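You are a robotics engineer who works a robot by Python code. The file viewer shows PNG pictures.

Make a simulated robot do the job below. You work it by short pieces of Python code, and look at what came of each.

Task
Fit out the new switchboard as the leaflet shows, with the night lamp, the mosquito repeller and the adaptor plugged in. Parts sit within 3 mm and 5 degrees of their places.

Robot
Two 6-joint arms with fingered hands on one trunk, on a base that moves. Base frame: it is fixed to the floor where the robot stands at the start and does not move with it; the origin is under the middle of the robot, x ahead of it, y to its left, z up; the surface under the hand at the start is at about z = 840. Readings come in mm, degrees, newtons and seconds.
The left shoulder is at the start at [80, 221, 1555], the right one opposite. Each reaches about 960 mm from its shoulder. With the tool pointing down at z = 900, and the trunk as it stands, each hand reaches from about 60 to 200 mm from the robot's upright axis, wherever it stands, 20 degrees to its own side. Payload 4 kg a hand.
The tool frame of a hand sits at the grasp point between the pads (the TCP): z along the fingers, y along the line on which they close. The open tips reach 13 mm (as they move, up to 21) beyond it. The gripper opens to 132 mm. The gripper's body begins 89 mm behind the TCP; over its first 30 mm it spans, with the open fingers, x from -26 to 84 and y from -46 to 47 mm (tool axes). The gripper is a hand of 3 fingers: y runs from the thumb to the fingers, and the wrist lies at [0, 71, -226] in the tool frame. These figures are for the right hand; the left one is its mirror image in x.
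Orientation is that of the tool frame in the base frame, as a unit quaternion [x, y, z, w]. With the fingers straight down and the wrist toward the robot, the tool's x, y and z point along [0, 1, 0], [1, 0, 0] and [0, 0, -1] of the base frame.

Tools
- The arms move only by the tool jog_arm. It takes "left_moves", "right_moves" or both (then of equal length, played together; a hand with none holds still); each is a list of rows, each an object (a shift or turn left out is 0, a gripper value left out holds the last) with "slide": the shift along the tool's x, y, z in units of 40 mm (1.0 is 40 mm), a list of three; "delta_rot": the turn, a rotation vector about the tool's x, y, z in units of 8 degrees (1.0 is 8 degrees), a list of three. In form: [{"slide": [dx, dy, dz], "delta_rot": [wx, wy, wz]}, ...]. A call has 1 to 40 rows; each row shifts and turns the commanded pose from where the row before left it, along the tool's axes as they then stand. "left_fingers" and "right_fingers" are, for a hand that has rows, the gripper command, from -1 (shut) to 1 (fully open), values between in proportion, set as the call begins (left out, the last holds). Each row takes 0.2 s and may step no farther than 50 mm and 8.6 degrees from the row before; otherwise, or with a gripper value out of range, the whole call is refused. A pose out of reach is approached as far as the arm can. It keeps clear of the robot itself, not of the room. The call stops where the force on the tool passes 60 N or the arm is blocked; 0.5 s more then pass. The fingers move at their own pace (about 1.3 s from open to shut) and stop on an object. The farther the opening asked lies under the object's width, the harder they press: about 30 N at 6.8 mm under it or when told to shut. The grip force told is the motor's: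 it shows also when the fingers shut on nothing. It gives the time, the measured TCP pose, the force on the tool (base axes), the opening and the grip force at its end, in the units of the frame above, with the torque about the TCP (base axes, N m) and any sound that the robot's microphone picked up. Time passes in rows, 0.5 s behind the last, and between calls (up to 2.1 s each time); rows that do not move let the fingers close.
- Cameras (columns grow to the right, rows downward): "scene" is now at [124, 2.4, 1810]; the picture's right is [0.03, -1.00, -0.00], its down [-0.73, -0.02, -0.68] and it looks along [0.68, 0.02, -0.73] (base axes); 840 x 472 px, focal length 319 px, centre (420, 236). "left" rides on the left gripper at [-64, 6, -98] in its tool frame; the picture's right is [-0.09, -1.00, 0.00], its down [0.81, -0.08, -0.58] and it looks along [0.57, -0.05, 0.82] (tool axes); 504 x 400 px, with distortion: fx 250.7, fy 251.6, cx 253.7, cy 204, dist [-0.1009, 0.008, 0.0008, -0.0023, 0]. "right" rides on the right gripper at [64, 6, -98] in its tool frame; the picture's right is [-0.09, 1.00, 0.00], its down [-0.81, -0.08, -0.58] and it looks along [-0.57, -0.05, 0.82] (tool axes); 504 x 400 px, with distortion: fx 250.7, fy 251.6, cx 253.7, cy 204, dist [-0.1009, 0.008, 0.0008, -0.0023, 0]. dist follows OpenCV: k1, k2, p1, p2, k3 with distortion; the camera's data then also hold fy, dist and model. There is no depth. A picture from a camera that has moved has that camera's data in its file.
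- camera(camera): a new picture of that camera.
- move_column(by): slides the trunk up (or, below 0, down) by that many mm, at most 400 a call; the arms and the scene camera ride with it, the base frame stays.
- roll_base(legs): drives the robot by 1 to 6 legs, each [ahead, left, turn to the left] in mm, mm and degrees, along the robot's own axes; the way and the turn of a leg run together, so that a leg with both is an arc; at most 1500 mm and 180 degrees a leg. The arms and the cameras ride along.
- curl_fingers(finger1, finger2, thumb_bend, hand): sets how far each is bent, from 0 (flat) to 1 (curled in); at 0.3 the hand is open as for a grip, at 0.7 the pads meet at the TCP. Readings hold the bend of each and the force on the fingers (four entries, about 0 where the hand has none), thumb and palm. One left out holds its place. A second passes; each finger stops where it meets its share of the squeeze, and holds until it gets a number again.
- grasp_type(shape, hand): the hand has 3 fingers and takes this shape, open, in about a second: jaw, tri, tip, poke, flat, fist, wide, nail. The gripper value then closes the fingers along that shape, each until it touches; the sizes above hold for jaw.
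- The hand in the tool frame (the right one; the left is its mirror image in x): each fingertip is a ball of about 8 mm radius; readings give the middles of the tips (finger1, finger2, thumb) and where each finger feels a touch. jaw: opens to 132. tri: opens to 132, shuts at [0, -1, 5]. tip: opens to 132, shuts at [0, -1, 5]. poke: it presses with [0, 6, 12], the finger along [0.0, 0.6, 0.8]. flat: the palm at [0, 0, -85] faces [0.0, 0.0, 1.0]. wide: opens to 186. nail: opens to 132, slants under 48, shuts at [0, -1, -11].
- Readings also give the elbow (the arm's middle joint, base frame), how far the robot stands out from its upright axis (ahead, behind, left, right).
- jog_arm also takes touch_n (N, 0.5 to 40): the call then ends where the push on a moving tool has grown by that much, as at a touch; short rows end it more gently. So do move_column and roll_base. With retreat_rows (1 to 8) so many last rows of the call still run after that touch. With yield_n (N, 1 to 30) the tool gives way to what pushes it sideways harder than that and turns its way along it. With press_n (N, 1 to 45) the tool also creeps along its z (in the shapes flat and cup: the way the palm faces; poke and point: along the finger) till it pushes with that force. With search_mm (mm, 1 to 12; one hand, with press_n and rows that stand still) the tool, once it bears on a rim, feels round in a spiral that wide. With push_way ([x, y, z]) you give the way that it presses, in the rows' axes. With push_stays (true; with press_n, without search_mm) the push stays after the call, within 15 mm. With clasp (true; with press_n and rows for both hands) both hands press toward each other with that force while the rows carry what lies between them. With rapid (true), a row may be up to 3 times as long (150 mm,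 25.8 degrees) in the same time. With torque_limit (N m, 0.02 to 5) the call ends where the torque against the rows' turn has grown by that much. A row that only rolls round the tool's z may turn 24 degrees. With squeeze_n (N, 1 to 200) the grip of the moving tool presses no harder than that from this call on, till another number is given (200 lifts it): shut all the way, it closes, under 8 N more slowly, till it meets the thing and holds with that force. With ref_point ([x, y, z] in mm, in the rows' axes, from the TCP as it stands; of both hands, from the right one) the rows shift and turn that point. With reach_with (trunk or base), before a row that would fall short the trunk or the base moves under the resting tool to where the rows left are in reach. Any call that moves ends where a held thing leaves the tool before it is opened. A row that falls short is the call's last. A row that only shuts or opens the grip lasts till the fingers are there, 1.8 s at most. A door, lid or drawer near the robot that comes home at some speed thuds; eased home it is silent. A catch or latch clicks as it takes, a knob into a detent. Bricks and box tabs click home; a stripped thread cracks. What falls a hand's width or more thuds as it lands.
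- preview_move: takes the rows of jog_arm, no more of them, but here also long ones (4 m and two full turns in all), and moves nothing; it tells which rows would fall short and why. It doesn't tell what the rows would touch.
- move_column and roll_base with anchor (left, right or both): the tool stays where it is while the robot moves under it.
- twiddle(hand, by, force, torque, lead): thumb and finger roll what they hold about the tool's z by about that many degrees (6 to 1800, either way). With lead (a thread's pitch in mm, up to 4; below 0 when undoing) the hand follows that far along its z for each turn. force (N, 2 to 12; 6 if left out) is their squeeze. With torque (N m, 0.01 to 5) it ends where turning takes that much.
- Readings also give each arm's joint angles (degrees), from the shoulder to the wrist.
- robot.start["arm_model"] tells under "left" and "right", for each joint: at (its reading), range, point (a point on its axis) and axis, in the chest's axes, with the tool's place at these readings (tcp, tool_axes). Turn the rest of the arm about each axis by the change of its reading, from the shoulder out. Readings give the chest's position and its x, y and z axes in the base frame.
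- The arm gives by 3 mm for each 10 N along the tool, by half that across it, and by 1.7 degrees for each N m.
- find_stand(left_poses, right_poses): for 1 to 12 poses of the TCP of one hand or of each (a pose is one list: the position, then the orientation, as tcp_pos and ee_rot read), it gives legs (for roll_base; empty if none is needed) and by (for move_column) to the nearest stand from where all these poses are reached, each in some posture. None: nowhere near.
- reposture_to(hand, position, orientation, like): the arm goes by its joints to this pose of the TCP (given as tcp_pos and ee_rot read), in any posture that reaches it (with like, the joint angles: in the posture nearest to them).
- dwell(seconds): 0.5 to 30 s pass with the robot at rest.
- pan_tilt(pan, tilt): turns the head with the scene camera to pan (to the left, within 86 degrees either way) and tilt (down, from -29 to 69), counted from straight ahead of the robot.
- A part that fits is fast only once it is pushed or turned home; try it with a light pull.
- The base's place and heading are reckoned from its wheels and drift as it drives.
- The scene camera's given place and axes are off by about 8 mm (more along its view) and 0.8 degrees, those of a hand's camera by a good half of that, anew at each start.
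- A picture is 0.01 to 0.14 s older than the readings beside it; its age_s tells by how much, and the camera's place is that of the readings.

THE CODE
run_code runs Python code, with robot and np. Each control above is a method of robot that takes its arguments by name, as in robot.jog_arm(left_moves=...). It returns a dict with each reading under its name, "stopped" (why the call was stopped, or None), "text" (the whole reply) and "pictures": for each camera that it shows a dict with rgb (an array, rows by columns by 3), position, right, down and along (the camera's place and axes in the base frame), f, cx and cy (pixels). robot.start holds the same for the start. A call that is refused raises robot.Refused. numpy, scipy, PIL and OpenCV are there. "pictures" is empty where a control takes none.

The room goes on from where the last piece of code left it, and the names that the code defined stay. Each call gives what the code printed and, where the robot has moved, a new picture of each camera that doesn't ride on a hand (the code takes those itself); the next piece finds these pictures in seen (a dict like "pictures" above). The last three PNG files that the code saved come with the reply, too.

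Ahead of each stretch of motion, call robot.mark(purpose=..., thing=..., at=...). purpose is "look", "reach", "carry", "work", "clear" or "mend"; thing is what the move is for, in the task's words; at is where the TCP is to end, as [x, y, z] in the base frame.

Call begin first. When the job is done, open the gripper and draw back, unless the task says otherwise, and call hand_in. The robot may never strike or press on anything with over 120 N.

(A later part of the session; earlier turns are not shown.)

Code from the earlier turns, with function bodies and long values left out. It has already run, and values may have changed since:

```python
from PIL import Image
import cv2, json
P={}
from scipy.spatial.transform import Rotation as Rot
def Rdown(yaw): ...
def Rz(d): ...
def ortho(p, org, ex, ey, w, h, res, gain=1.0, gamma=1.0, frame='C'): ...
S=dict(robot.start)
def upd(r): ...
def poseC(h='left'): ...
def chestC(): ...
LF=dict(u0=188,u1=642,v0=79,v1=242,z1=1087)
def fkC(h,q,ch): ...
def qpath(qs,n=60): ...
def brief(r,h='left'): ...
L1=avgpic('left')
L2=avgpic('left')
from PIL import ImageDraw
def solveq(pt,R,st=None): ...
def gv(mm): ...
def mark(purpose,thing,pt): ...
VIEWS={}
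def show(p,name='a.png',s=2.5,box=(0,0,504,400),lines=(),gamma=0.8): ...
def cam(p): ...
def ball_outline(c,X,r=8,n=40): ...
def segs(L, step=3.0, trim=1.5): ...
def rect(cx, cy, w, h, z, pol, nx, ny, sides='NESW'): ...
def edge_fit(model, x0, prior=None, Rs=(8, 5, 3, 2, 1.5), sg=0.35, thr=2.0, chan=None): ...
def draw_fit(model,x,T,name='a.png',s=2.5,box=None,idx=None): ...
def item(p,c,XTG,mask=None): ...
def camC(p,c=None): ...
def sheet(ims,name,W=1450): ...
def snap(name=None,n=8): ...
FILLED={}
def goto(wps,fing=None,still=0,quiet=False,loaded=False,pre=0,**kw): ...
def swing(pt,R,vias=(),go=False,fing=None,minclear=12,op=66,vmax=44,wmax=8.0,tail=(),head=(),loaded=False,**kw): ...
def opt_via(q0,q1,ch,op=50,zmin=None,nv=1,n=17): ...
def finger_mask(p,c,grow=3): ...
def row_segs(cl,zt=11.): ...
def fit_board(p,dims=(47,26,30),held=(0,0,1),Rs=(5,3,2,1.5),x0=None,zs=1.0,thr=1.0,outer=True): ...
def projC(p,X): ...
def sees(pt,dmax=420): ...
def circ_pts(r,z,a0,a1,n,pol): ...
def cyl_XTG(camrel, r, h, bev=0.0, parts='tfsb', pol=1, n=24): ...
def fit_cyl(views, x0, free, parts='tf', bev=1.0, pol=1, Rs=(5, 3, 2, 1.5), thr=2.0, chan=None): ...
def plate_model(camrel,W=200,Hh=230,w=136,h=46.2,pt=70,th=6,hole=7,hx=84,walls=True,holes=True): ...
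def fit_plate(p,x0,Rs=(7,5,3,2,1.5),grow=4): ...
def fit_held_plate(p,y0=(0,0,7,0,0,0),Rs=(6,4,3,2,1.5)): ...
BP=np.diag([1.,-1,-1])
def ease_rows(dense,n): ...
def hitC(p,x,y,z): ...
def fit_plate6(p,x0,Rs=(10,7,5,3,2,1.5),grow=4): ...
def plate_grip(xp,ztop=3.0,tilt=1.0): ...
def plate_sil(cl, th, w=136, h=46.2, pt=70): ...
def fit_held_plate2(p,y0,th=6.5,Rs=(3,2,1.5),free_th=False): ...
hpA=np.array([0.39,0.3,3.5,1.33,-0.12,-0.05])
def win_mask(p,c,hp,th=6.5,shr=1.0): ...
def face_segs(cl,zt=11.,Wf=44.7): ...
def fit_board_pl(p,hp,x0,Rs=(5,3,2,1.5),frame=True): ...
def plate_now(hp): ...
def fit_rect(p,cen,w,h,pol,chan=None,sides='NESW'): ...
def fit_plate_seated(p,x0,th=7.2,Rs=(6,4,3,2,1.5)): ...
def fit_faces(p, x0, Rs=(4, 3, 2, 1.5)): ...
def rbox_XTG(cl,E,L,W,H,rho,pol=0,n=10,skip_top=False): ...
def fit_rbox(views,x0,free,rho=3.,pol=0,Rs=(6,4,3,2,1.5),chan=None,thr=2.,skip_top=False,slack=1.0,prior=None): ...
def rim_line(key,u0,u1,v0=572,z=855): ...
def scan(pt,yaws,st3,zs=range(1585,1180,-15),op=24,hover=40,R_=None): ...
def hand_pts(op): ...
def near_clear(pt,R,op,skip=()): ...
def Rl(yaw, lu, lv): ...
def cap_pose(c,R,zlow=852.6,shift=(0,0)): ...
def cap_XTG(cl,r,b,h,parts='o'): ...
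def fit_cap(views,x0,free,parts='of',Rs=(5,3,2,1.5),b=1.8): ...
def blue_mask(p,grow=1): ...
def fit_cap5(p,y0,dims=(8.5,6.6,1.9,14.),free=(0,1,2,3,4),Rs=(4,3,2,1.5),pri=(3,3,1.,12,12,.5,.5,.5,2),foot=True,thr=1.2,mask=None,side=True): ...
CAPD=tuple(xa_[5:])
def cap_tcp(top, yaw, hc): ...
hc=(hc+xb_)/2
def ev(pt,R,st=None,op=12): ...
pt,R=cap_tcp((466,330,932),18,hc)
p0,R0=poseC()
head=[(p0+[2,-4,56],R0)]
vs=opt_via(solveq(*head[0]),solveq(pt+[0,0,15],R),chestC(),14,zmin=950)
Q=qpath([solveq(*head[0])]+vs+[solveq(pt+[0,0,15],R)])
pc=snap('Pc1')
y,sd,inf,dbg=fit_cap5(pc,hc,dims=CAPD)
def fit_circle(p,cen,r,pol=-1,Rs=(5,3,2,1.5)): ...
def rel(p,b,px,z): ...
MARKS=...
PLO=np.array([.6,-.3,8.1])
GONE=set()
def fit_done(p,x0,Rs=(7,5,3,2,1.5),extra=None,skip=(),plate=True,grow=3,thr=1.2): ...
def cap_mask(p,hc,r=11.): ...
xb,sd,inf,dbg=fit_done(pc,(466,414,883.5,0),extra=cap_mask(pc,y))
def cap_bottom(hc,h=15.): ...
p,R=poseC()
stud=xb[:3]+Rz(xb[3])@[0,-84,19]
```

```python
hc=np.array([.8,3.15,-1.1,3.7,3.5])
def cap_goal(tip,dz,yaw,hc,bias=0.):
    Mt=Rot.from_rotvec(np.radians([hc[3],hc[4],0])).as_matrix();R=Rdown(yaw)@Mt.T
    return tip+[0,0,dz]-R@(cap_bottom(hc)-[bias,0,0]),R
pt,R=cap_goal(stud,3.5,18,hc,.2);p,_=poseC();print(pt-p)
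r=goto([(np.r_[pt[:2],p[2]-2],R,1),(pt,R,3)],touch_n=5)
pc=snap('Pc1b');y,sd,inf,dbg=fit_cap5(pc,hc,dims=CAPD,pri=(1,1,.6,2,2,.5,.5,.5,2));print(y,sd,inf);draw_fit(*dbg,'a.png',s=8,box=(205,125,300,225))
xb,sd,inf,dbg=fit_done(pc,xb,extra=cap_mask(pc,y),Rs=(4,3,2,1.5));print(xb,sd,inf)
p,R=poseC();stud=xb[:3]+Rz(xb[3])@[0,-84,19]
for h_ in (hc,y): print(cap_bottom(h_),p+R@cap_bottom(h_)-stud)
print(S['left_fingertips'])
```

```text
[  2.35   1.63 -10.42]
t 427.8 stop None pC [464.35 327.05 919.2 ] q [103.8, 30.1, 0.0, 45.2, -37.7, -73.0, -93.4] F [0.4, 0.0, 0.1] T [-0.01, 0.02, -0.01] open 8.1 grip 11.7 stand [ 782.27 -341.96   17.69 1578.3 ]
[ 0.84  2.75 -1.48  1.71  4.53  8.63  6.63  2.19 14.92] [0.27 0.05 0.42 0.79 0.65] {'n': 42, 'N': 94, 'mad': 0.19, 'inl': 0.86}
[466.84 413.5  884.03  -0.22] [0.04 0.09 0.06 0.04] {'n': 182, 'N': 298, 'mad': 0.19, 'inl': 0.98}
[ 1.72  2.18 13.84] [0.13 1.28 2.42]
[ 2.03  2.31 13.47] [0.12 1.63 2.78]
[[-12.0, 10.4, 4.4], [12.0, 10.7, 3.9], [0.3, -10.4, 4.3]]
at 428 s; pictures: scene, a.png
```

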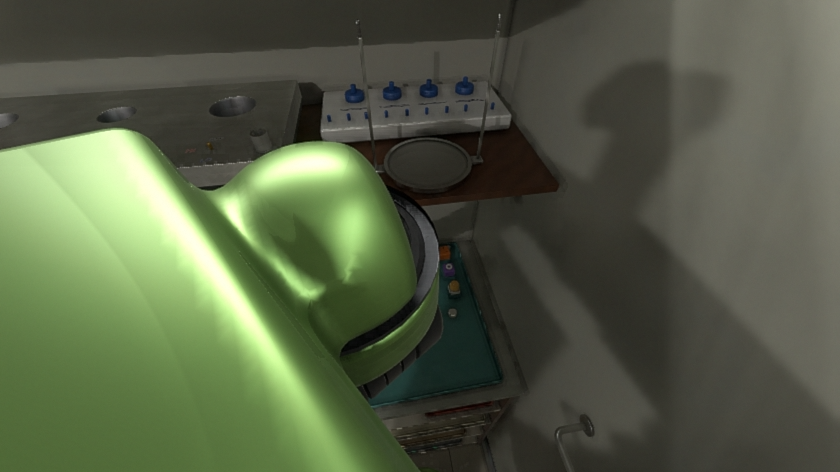

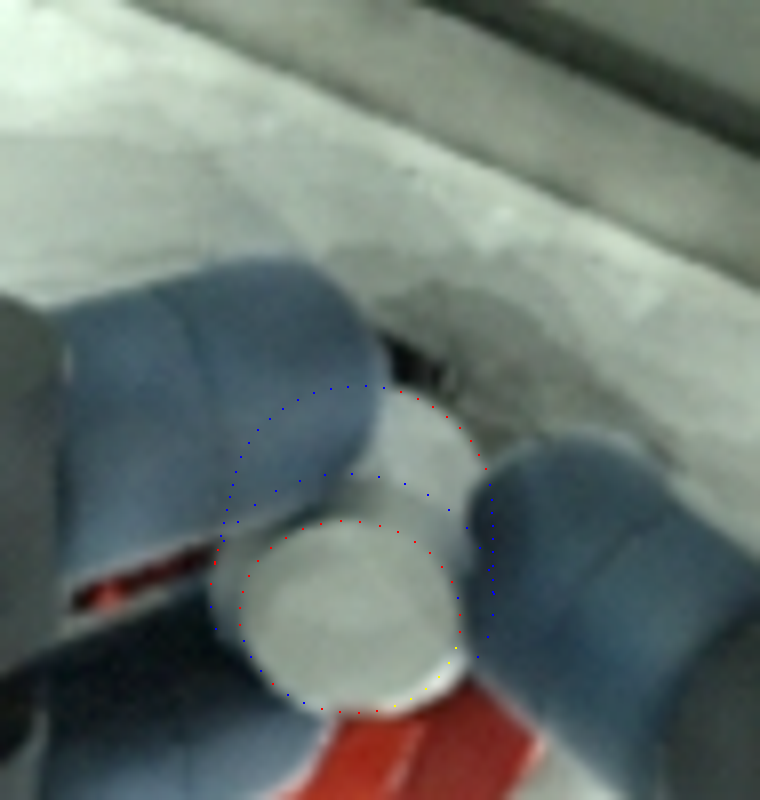

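```python
hc=np.r_[y[:3],2.3,4.2]
pt,R=cap_goal(stud,2,18,hc,.2);p,R0=poseC();print(pt-p)
r=goto([(pt,R,1),(pt,R,1),(pt-[0,0,4],R,2),(pt-[0,0,12.5],R,3)],touch_n=5)
def cap_state(nm,sv=-84):
    global xb,stud,pc,y
    pc=snap(nm);y,sd,inf,dbg=fit_cap5(pc,hc,dims=CAPD,pri=(1.5,1.5,1.5,4,4,.5,.5,.5,2));print('cap',y[:5],inf);draw_fit(*dbg,'a.png',s=8,box=(205,125,300,225))
    xb,sd,inf,dbg=fit_done(pc,xb,extra=cap_mask(pc,y),Rs=(4,3,2,1.5));print('board',xb,inf)
    p,R=poseC();stud=xb[:3]+Rz(xb[3])@[0,sv,19];Mt=Rot.from_rotvec(np.radians([y[3],y[4],0])).as_matrix()
    print('bottom-tip',p+R@cap_bottom(y)-stud,'axis lean',np.degrees(R@Mt@[0,0,-1])[:2],S['left_fingertips'],S['left_finger forces'])
cap_state('Pc1c')
```

```text
[ 0.19 -0.95 -0.69]
t 429.6 stop None pC [463.28 326.59 906.8 ] q [103.1, 32.6, 0.0, 38.4, -40.4, -70.8, -90.5] F [-0.8, -1.4, 4.5] T [0.01, 0.02, -0.06] open 8.8 grip 12.5 stand [ 782.27 -341.96   17.69 1577.8 ]
cap [ 1.23  3.62 -1.47  2.22  3.35] {'n': 37, 'N': 94, 'mad': 0.09, 'inl': 0.95}
board [465.32 413.94 883.75  -0.09] {'n': 181, 'N': 298, 'mad': 0.16, 'inl': 0.96}
bottom-tip [ 0.08 -0.07 -8.45] axis lean [-0.27  1.1 ] [[-12.0, 10.4, 4.4], [12.6, 11.6, 3.6], [-0.4, -10.2, 2.2]] [6.3, 10.7, 0.0, 0.1, 13.8, 0.1]
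at 430 s; pictures: scene, a.png
```

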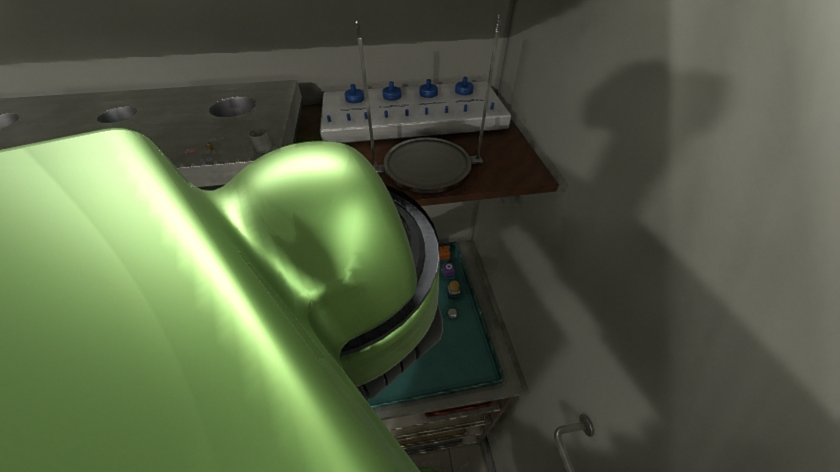

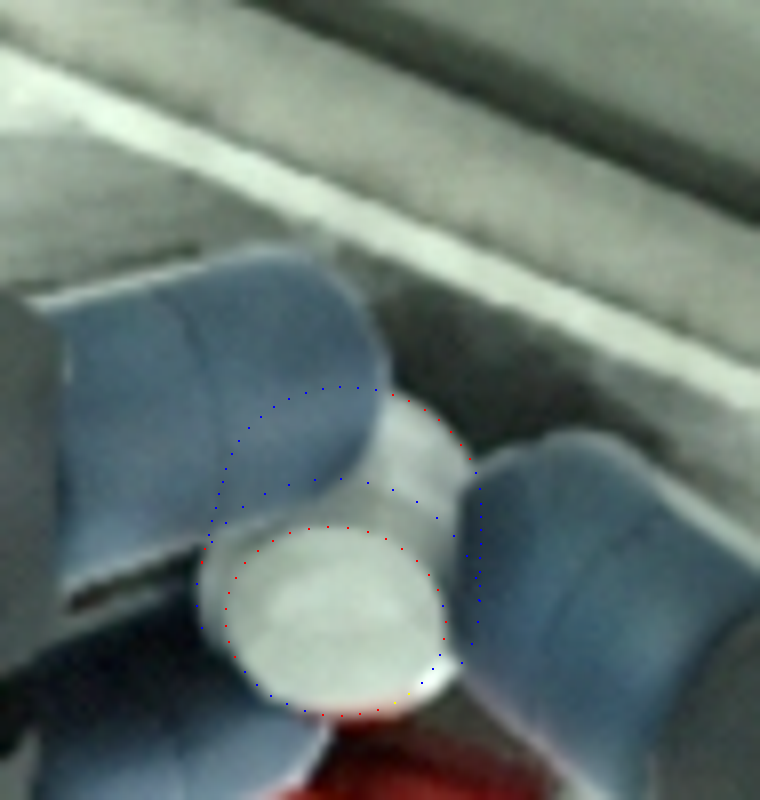

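```python
def press_cap(name,top,yaw,rel=18,force=36,rise=12.5,n=6):
    p,R0=poseC();R=Rdown(yaw);tgt=top+[0,0,rise]-R@[.9,3.9,0];mark('work',name,tgt-[0,0,5])
    goto([(p,None,1),(p+[0,0,7],None,1),(tgt+[0,0,1.5],R,1)],fing=gv(rel),loaded=np.linalg.norm(S['left_wrist_force'])>3,quiet=True)
    print('above',poseC()[0]-tgt)
    upd(robot.jog_arm(left_moves=[dict(slide=[0,0,1/40])],left_fingers=-1,squeeze_n=200));print(S['left_fingertips'],S['left_finger forces'])
    r=upd(robot.jog_arm(left_moves=[dict(slide=[0,0,0])]*n,press_n=force));brief(r)
    print('  tips',S['left_fingertips'],S['left_finger forces'],poseC()[0]-top);return r
r=press_cap('first cap',stud+[0,0,15-8.45],18)
pc=snap('Pc1d');show(pc,'a.png',6,(195,125,310,235))
```

```text
above [ 0.17 -1.17  1.5 ]
[[-11.7, 5.5, 4.8], [11.0, 6.5, 5.1], [-0.1, -6.0, 4.2]] [2.9, 1.7, 0.0, 0.0, 4.6, 0.0]
t 433.4 stop None pC [461.14 328.16 921.7 ] q [102.8, 27.7, 0.0, 48.1, -41.8, -71.0, -89.9] F [-2.7, -6.4, 35.0] T [-0.13, 0.02, -0.01] open 0.0 grip 4.8 stand [ 782.27 -341.96   17.69 1578.6 ]
  tips [[-11.3, 5.0, 3.4], [12.0, 6.1, 3.8], [-0.1, -6.0, 4.2]] [19.7, 11.4, 0.0, 0.0, 16.6, 0.0] [-4.05 -1.78 12.4 ]
at 433 s; pictures: scene, a.png
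```

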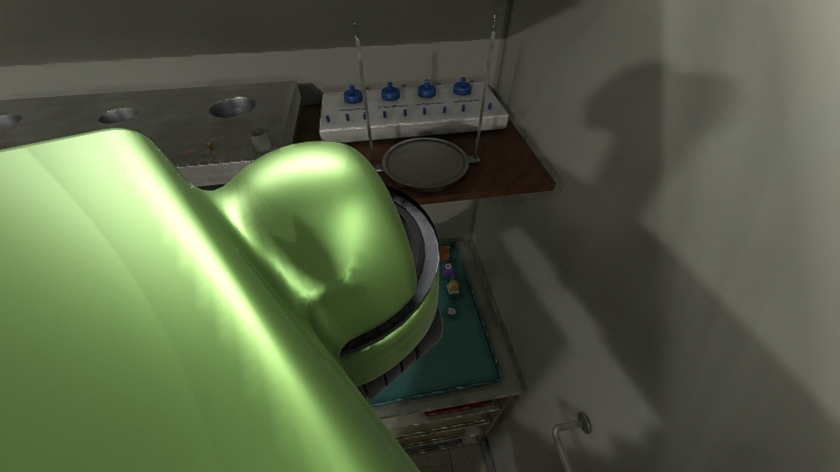

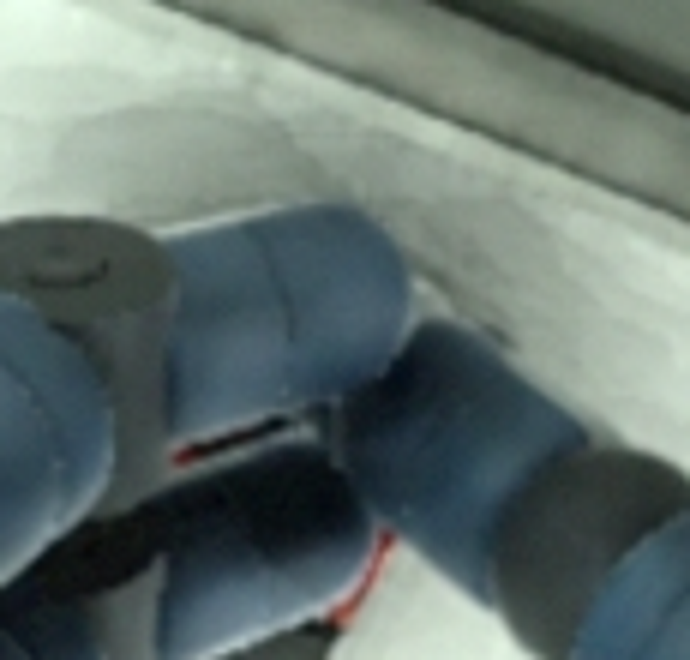

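```python
print([l for l in r['text'].split('\n') if 'heard' in l or 'press' in l])
p,R=poseC();mark('clear','first cap',p+[0,0,6])
r=goto([(p+[0,0,3],None,1),(p+[0,0,6],None,1)],fing=gv(26),loaded=True)
pc=snap('Pc1e');xb,sd,inf,dbg=fit_done(pc,xb,Rs=(4,3,2,1.5));print('board',xb,inf)
p,R=poseC();stud=xb[:3]+Rz(xb[3])@[0,-84,19]
y0=np.r_[R.T@(stud+[0,0,5]-p),0,0];y,sd,inf,dbg=fit_cap5(pc,y0,dims=CAPD,free=(0,1,2),pri=(3,3,3,4,4,.5,.5,.5,2));print('cap top rel board',p+R@y[:3]-xb[:3],sd,inf)
draw_fit(*dbg,'a.png',s=9,box=(205,125,300,215))
```

```text
[]
cmd offset [  3.8    0.59 -18.08]
t 434.4 stop None pC [459.16 326.18 928.5 ] q [103.1, 26.2, 0.0, 52.6, -40.9, -73.1, -92.3] F [0.3, -0.6, -0.6] T [0.0, 0.0, -0.04] open 27.1 grip 0.0 stand [ 782.34 -342.03   17.69 1579.1 ]
board [466.41 414.03 883.77  -0.17] {'n': 195, 'N': 298, 'mad': 0.21, 'inl': 0.98}
cap top rel board [ -0.82 -82.83  22.36] [0.42 0.08 0.85] {'n': 41, 'N': 94, 'mad': 0.71, 'inl': 0.51}
at 434 s; pictures: scene, a.png
```

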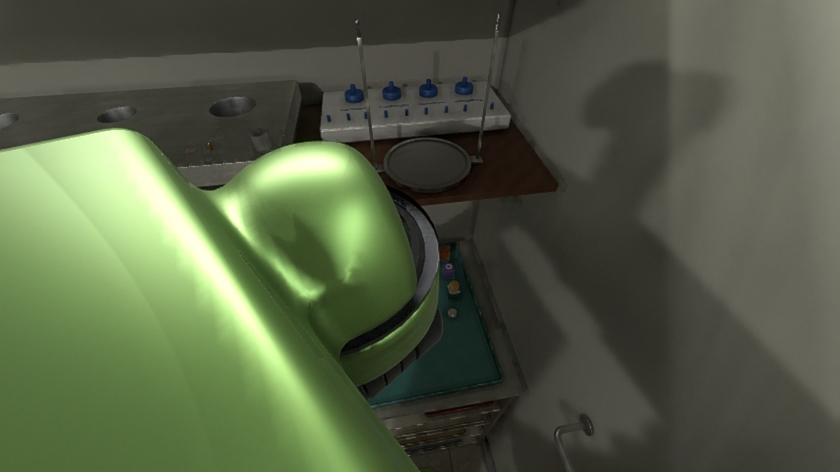

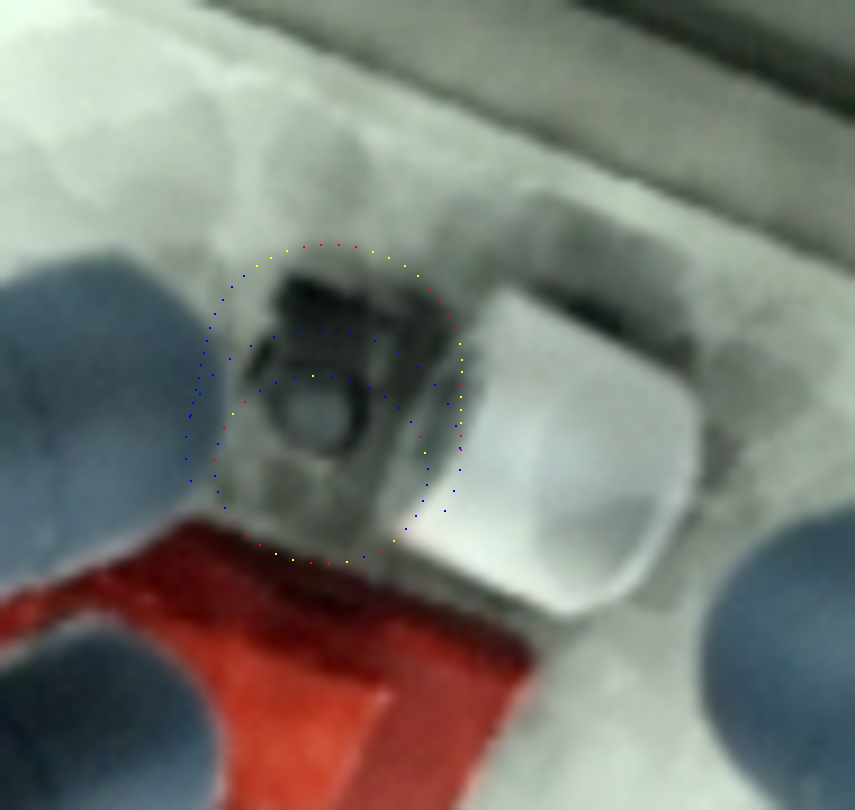

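```python
def tcpC(p):
    s_=p['S'];o,th=p['frame'];M=np.array([[np.sin(th),np.cos(th),0],[-np.cos(th),np.sin(th),0],[0,0,1]])
    return (np.array(s_['left_tcp_pos'])-o)@M,M.T@Rot.from_quat(s_['left_ee_rot']).as_matrix()
for k in ('Pl4','Pl6','Pc1c','Pc1d','Pc1e'):
    p=VIEWS[k];t,R=tcpC(p)
    if k=='Pl4': b=np.array([465.54,414.33,884.95,-.26])
    else: b,sd,inf,_=fit_done(p,(466,414,883.6,0))
    tp=np.array(p['S']['left_fingertips'])@R.T+t-b[:3]
    print(k,b,'tcp',(t-b[:3]).round(1),'tips',tp.round(1).tolist(),p['S']['left_finger forces'])
sheet([show(VIEWS[k],None,7,(205,125,305,225),gamma=.6) for k in ('Pc1d','Pc1e')],'a.png')
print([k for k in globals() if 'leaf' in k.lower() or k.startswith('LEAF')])
import os;print([f for f in os.listdir('.') if f.endswith('.png')])
```

```text
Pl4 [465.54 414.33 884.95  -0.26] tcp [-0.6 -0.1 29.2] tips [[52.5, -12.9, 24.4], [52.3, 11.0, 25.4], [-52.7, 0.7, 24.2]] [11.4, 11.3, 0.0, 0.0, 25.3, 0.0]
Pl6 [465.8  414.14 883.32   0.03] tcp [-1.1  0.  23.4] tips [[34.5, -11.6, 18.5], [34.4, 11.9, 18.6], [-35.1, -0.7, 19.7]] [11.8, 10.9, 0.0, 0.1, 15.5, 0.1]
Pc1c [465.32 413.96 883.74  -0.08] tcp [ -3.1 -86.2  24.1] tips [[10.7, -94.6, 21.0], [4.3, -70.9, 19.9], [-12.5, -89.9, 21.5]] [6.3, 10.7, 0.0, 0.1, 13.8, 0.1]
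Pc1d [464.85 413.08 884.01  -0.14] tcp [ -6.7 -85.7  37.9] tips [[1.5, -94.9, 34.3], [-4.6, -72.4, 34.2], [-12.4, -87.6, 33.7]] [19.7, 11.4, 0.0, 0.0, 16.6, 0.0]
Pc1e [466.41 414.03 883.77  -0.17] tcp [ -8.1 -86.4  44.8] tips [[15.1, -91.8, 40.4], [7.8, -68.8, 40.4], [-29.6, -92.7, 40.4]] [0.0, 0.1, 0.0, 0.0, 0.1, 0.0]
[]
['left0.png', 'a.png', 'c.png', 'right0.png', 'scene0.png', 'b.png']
at 434 s; pictures: a.png
```

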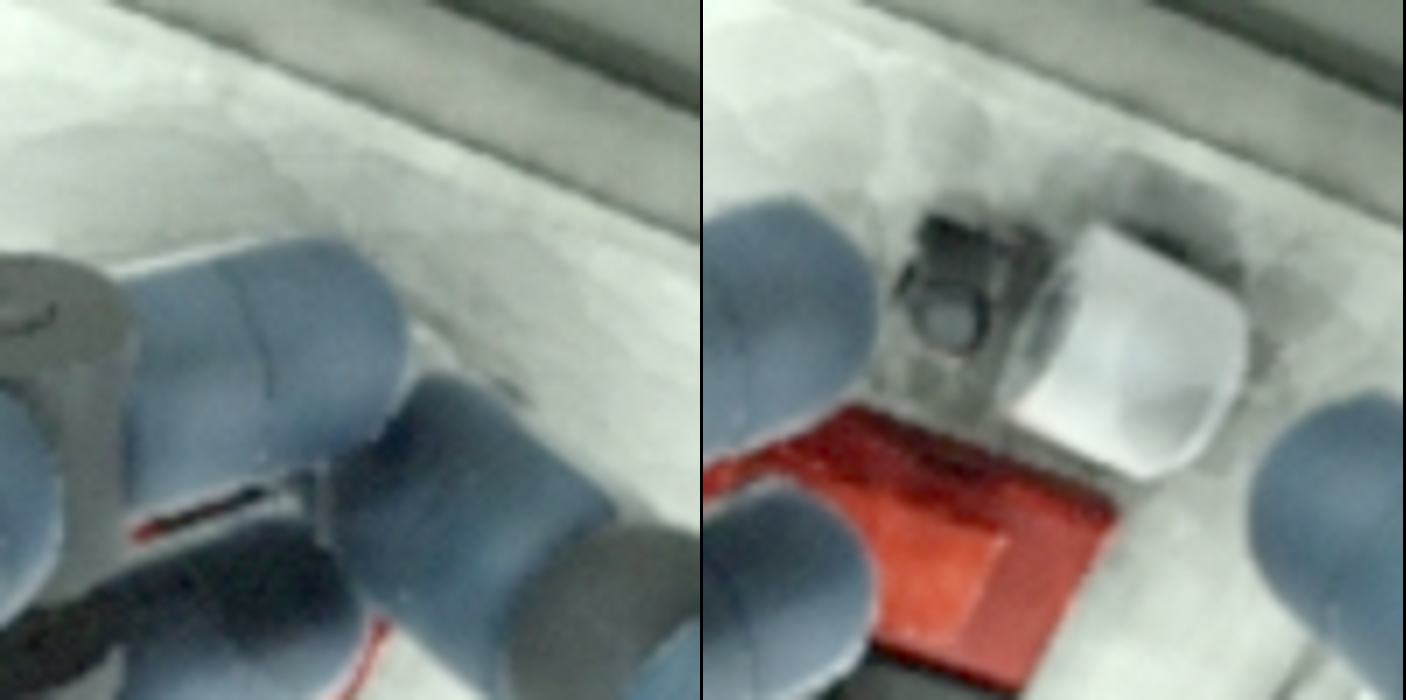

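```python
found={}
def walk(nm,o,d=0):
    if isinstance(o,dict):
        if 'rgb' in o and 'position' in o: found[nm]=o
        elif d<3 and nm not in('VIEWS',):
            for k,v in list(o.items()): walk(nm+'.'+str(k),v,d+1)
    elif isinstance(o,(list,tuple)) and d<2 and len(o)<30:
        for i,v in enumerate(o): walk(nm+'[%d]'%i,v,d+1)
for k,v in list(globals().items()):
    if not k.startswith('_') and k not in('found',): walk(k,v)
seen_=set();ims=[]
for k,v in found.items():
    key=tuple(np.round(v['position'],0))
    if key in seen_ or any(v is w for w in VIEWS.values()): continue
    seen_.add(key);print(k,v['rgb'].shape,np.round(v['position']))
    im=Image.fromarray(np.clip(v['rgb'],0,255).astype(np.uint8));im.thumbnail((240,240));ImageDraw.Draw(im).text((2,2),k,fill=(255,255,0));ims.append(im)
sheet(ims[:60],'a.png')
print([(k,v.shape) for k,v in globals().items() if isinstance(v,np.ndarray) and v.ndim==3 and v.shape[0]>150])
```

```text
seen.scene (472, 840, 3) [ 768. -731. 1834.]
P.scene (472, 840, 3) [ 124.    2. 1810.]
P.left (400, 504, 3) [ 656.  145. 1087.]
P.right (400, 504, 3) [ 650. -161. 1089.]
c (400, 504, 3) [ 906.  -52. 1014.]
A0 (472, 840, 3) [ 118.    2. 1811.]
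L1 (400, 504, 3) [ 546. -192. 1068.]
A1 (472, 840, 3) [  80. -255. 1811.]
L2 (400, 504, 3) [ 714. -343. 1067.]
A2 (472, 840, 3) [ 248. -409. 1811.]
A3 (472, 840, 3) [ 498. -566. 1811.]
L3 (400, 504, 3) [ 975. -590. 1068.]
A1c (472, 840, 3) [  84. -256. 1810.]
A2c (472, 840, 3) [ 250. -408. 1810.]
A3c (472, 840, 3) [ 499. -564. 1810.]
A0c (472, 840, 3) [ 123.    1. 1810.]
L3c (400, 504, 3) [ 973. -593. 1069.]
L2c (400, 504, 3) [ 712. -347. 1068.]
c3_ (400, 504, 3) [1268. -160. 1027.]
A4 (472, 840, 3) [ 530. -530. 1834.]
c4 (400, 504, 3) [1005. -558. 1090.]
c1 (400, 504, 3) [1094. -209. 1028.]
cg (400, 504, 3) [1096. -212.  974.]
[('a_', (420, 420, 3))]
at 434 s; pictures: a.png
```

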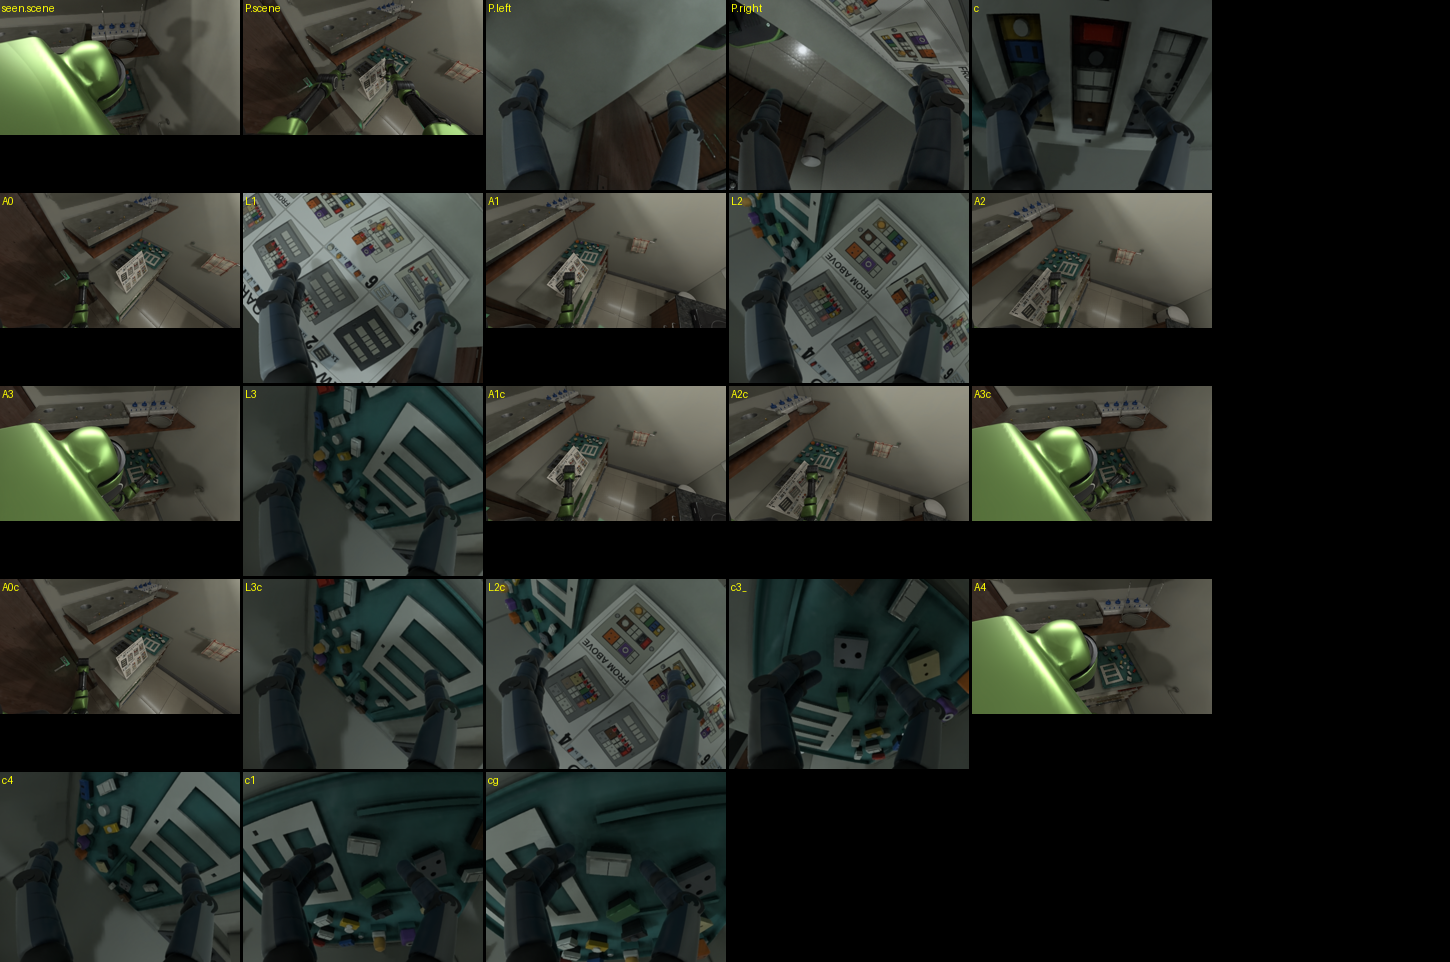

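```python
e=np.array([0,LF['v1']-LF['v0'],LF['z1']-845.]);ln=np.linalg.norm(e);e/=ln
org=np.array([LF['u0']-10,LF['v1'],LF['z1']])+e*10
for nm,p in (('a.png',L1),('b.png',L2),('c.png',P['right'])):
    im=ortho(p,org,(1,0,0),-e,450,330,.3,gain=1.5,gamma=.9);Image.fromarray(im).save(nm)
```

```text
at 434 s; pictures: a.png, b.png, c.png
```

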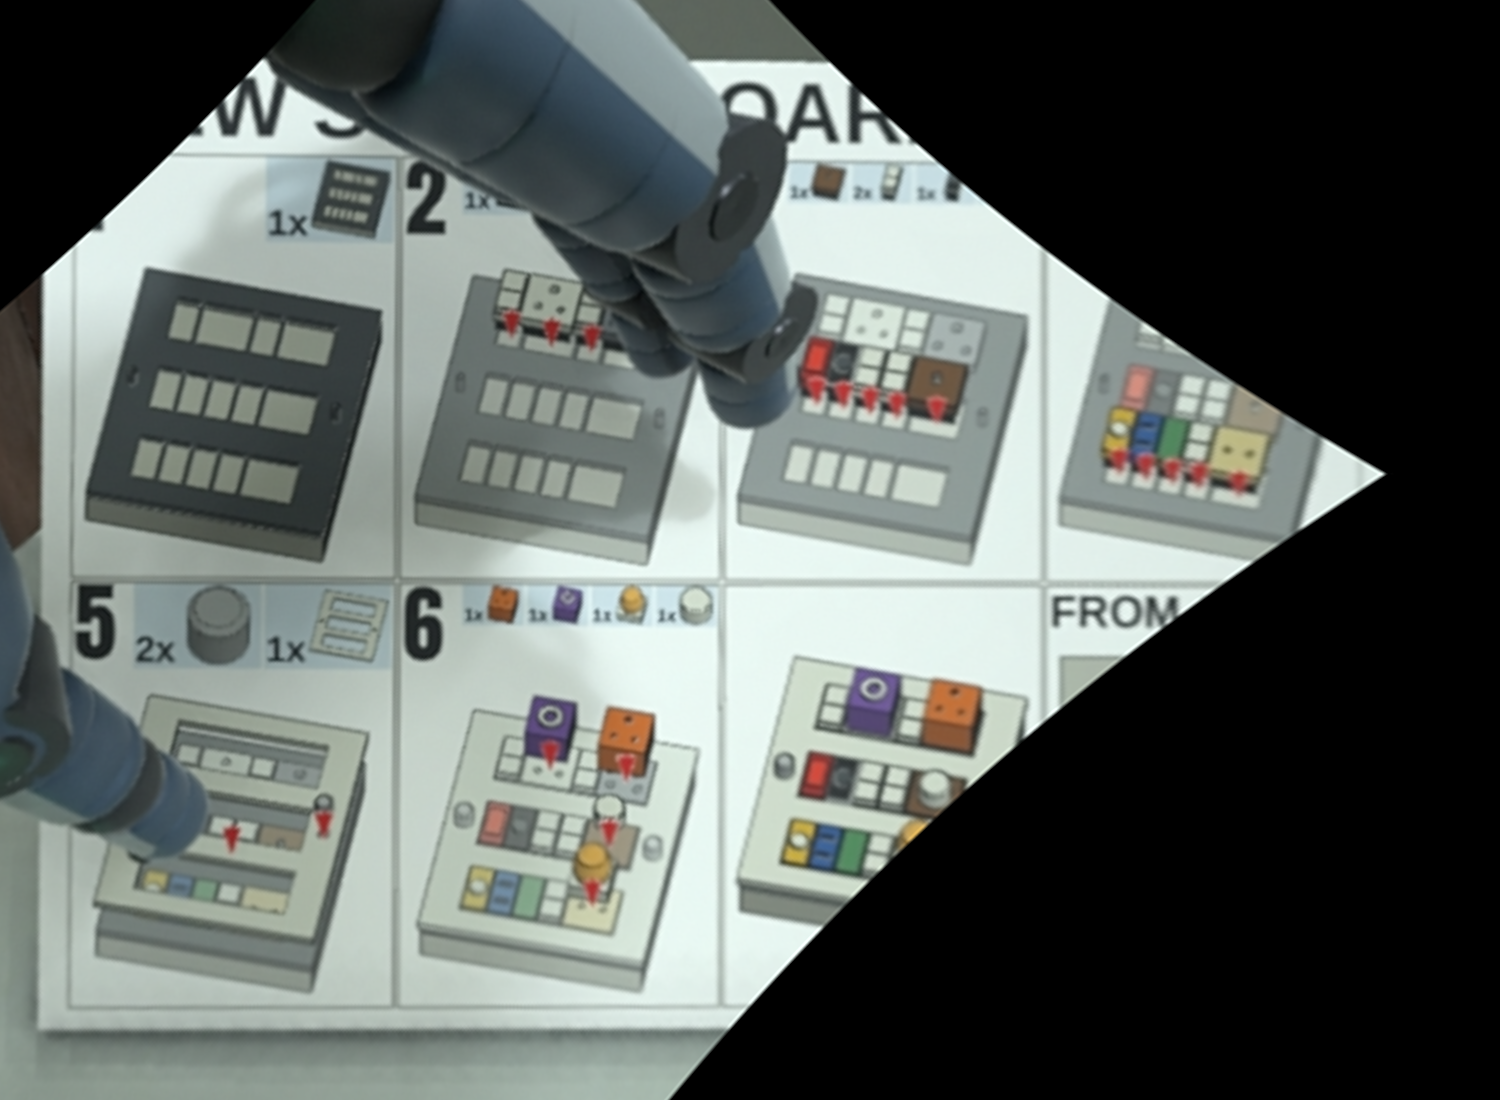

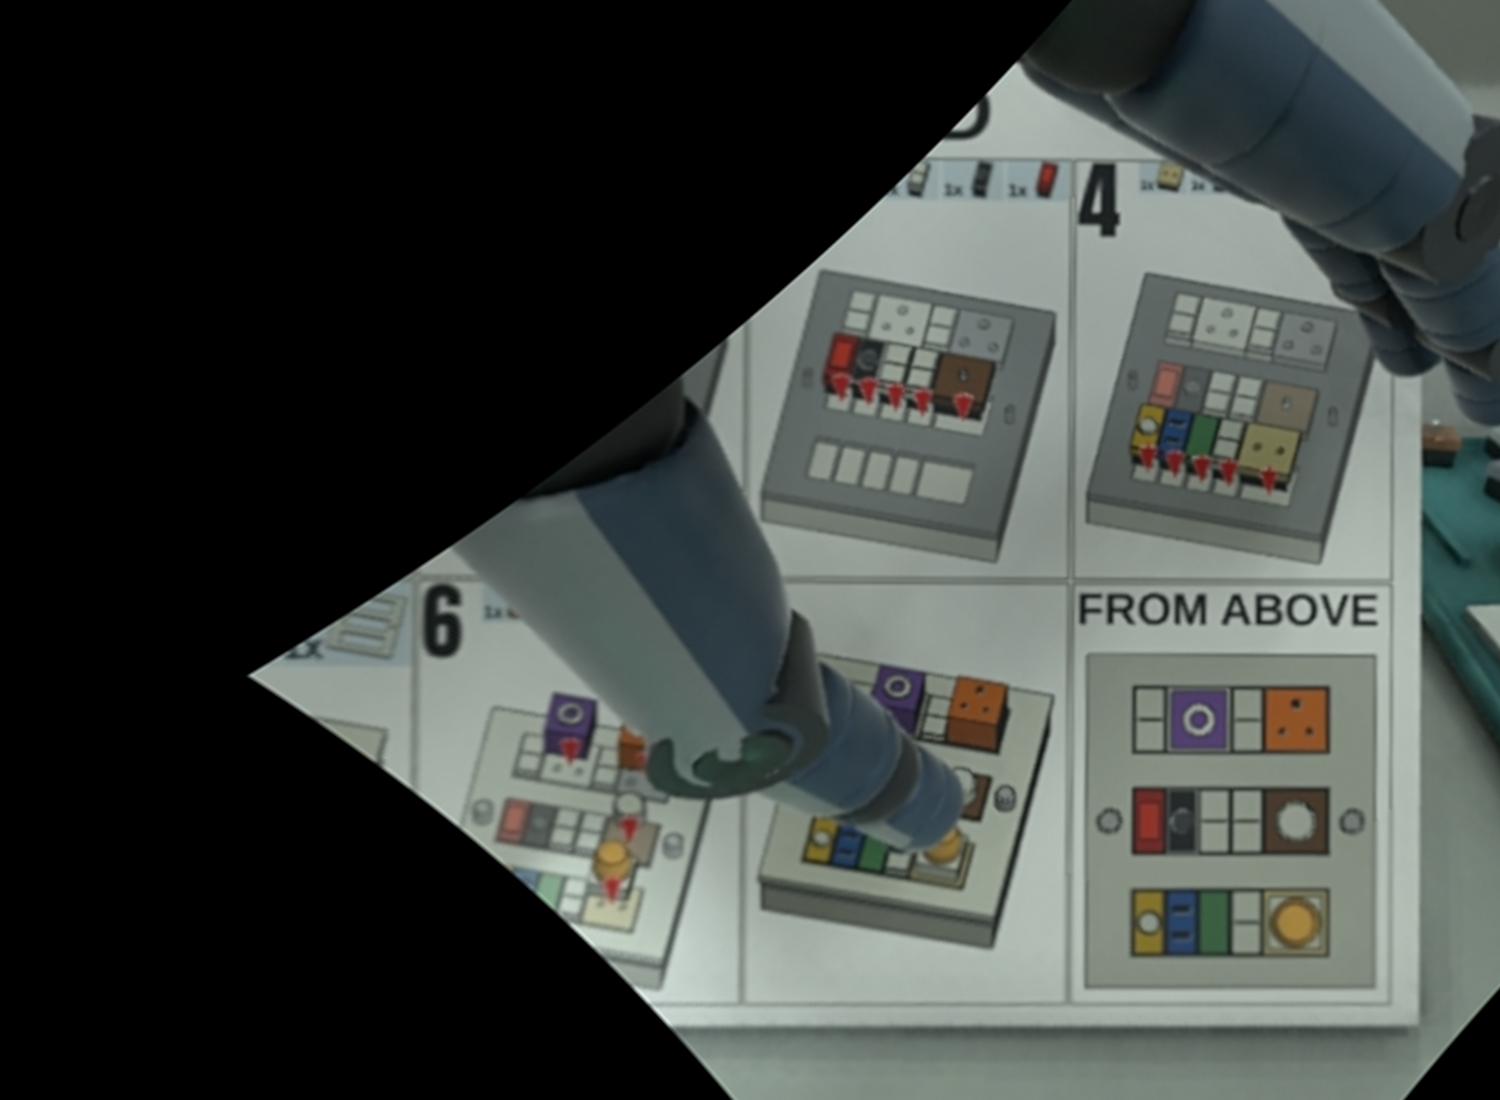

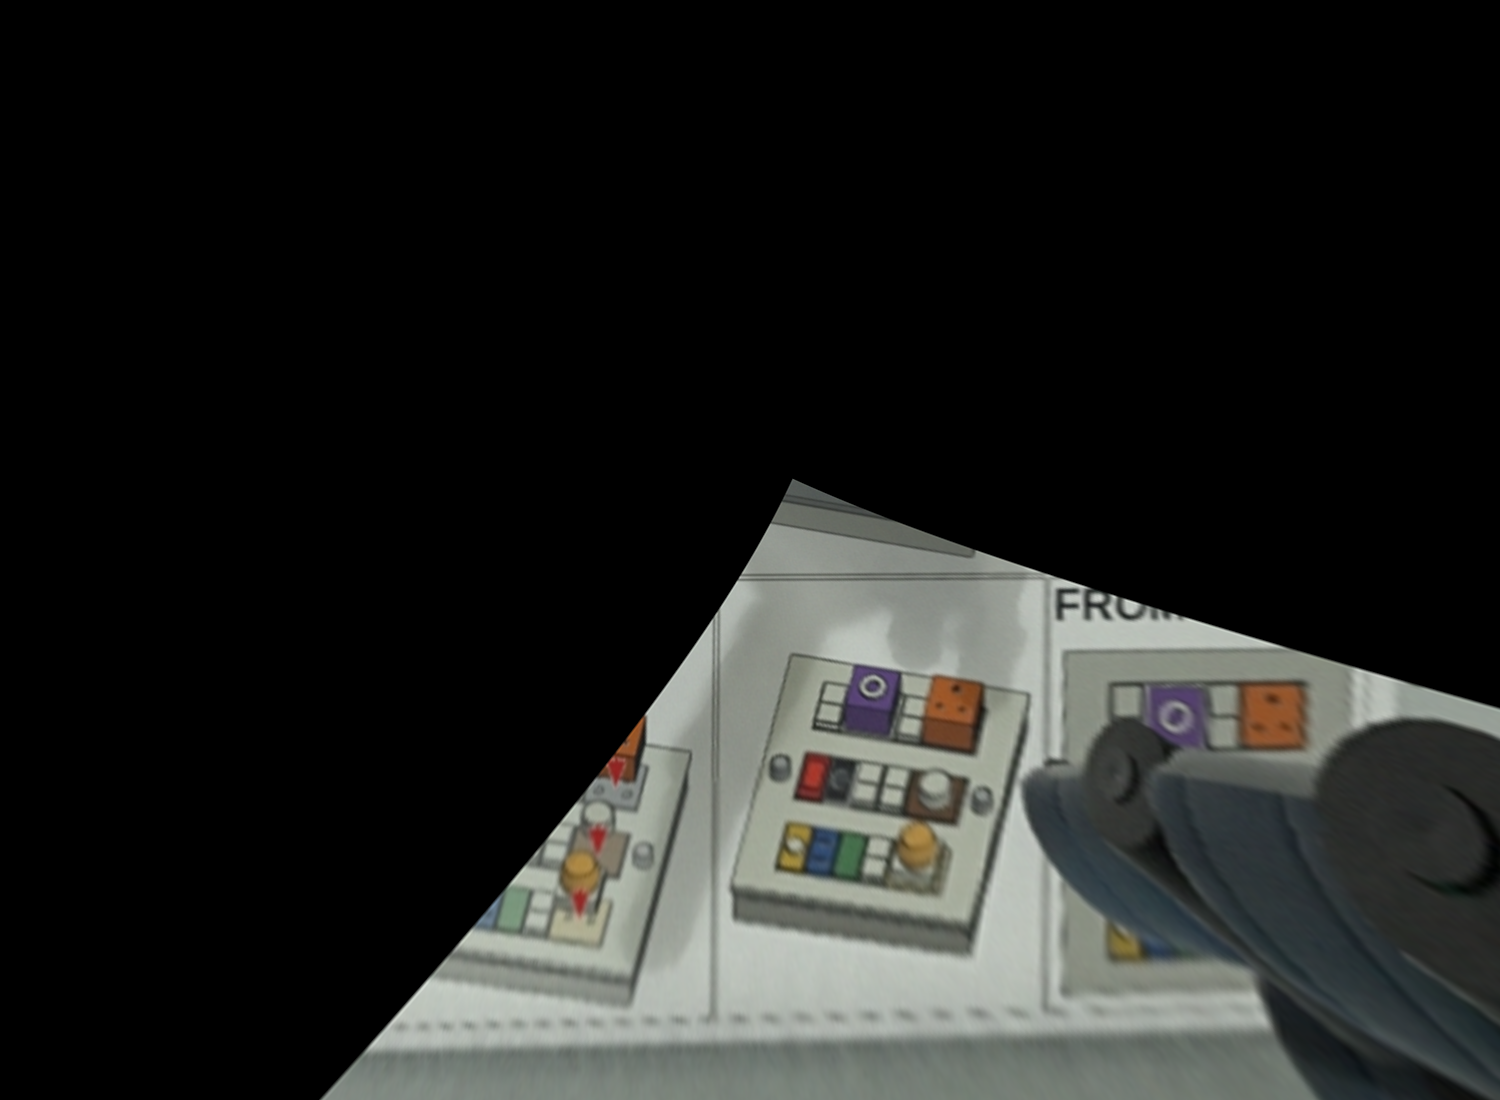

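```python
for key,y0 in (('Gplate1',hpA),('Gplate0',np.array([0.19,-0.03,7.97,0,0,0]))):
    p=VIEWS[key];c=cam(p);s_=p['S'];R=Rot.from_quat(s_['left_ee_rot']).as_matrix();t=np.array(s_['left_tcp_pos']);mk=finger_mask(p,c,4)
    def model(x):
        L=[]
        for k in(-1,0,1): L+=rect(0,k*70,136,x[9],0,-1,20,8,'EW')
        L+=rect(0,70,120,x[9],0,-1,20,8,'NS')+rect(0,-70,120,x[9],0,-1,20,8,'NS')+rect(0,0,200,230,0,1,20,20)
        L+=rect(-20,70,70,x[9],-x[6],0,14,8,'N')+rect(-20,-70,70,x[9],-x[7],0,14,8,'S')+rect(0,0,136,36,-x[8],-1,14,10,'E')
        X,T_,G=segs(L);M=R@Rot.from_rotvec(np.radians(x[3:6])).as_matrix()@BP;return [(p,c,X@M.T+R@x[:3]+t,T_@M.T,G,mk)]
    x0=np.r_[y0,7.5,7.5,7.5,46.2];x,sd,inf,T=edge_fit(model,x0,lambda x:(x-x0)/3,(3,2,1.5));print(key,x,inf)
    if key=='Gplate1': draw_fit(model,x,T,'a.png',s=2.8,box=(0,0,504,330))
show(VIEWS['Pc1c'],'b.png',4,(60,20,430,260),gamma=.7)
```

```text
Gplate1 [ 0.39  0.1   3.56  1.25 -0.06 -0.04  7.57  7.37  7.42 46.64] {'n': 153, 'N': 246, 'mad': 0.1, 'inl': 1.0}
Gplate0 [ 0.19 -0.21  8.05 -0.13  0.11 -0.02  7.51  7.61  7.52 46.6 ] {'n': 154, 'N': 246, 'mad': 0.1, 'inl': 0.99}
at 434 s; pictures: a.png, b.png
```

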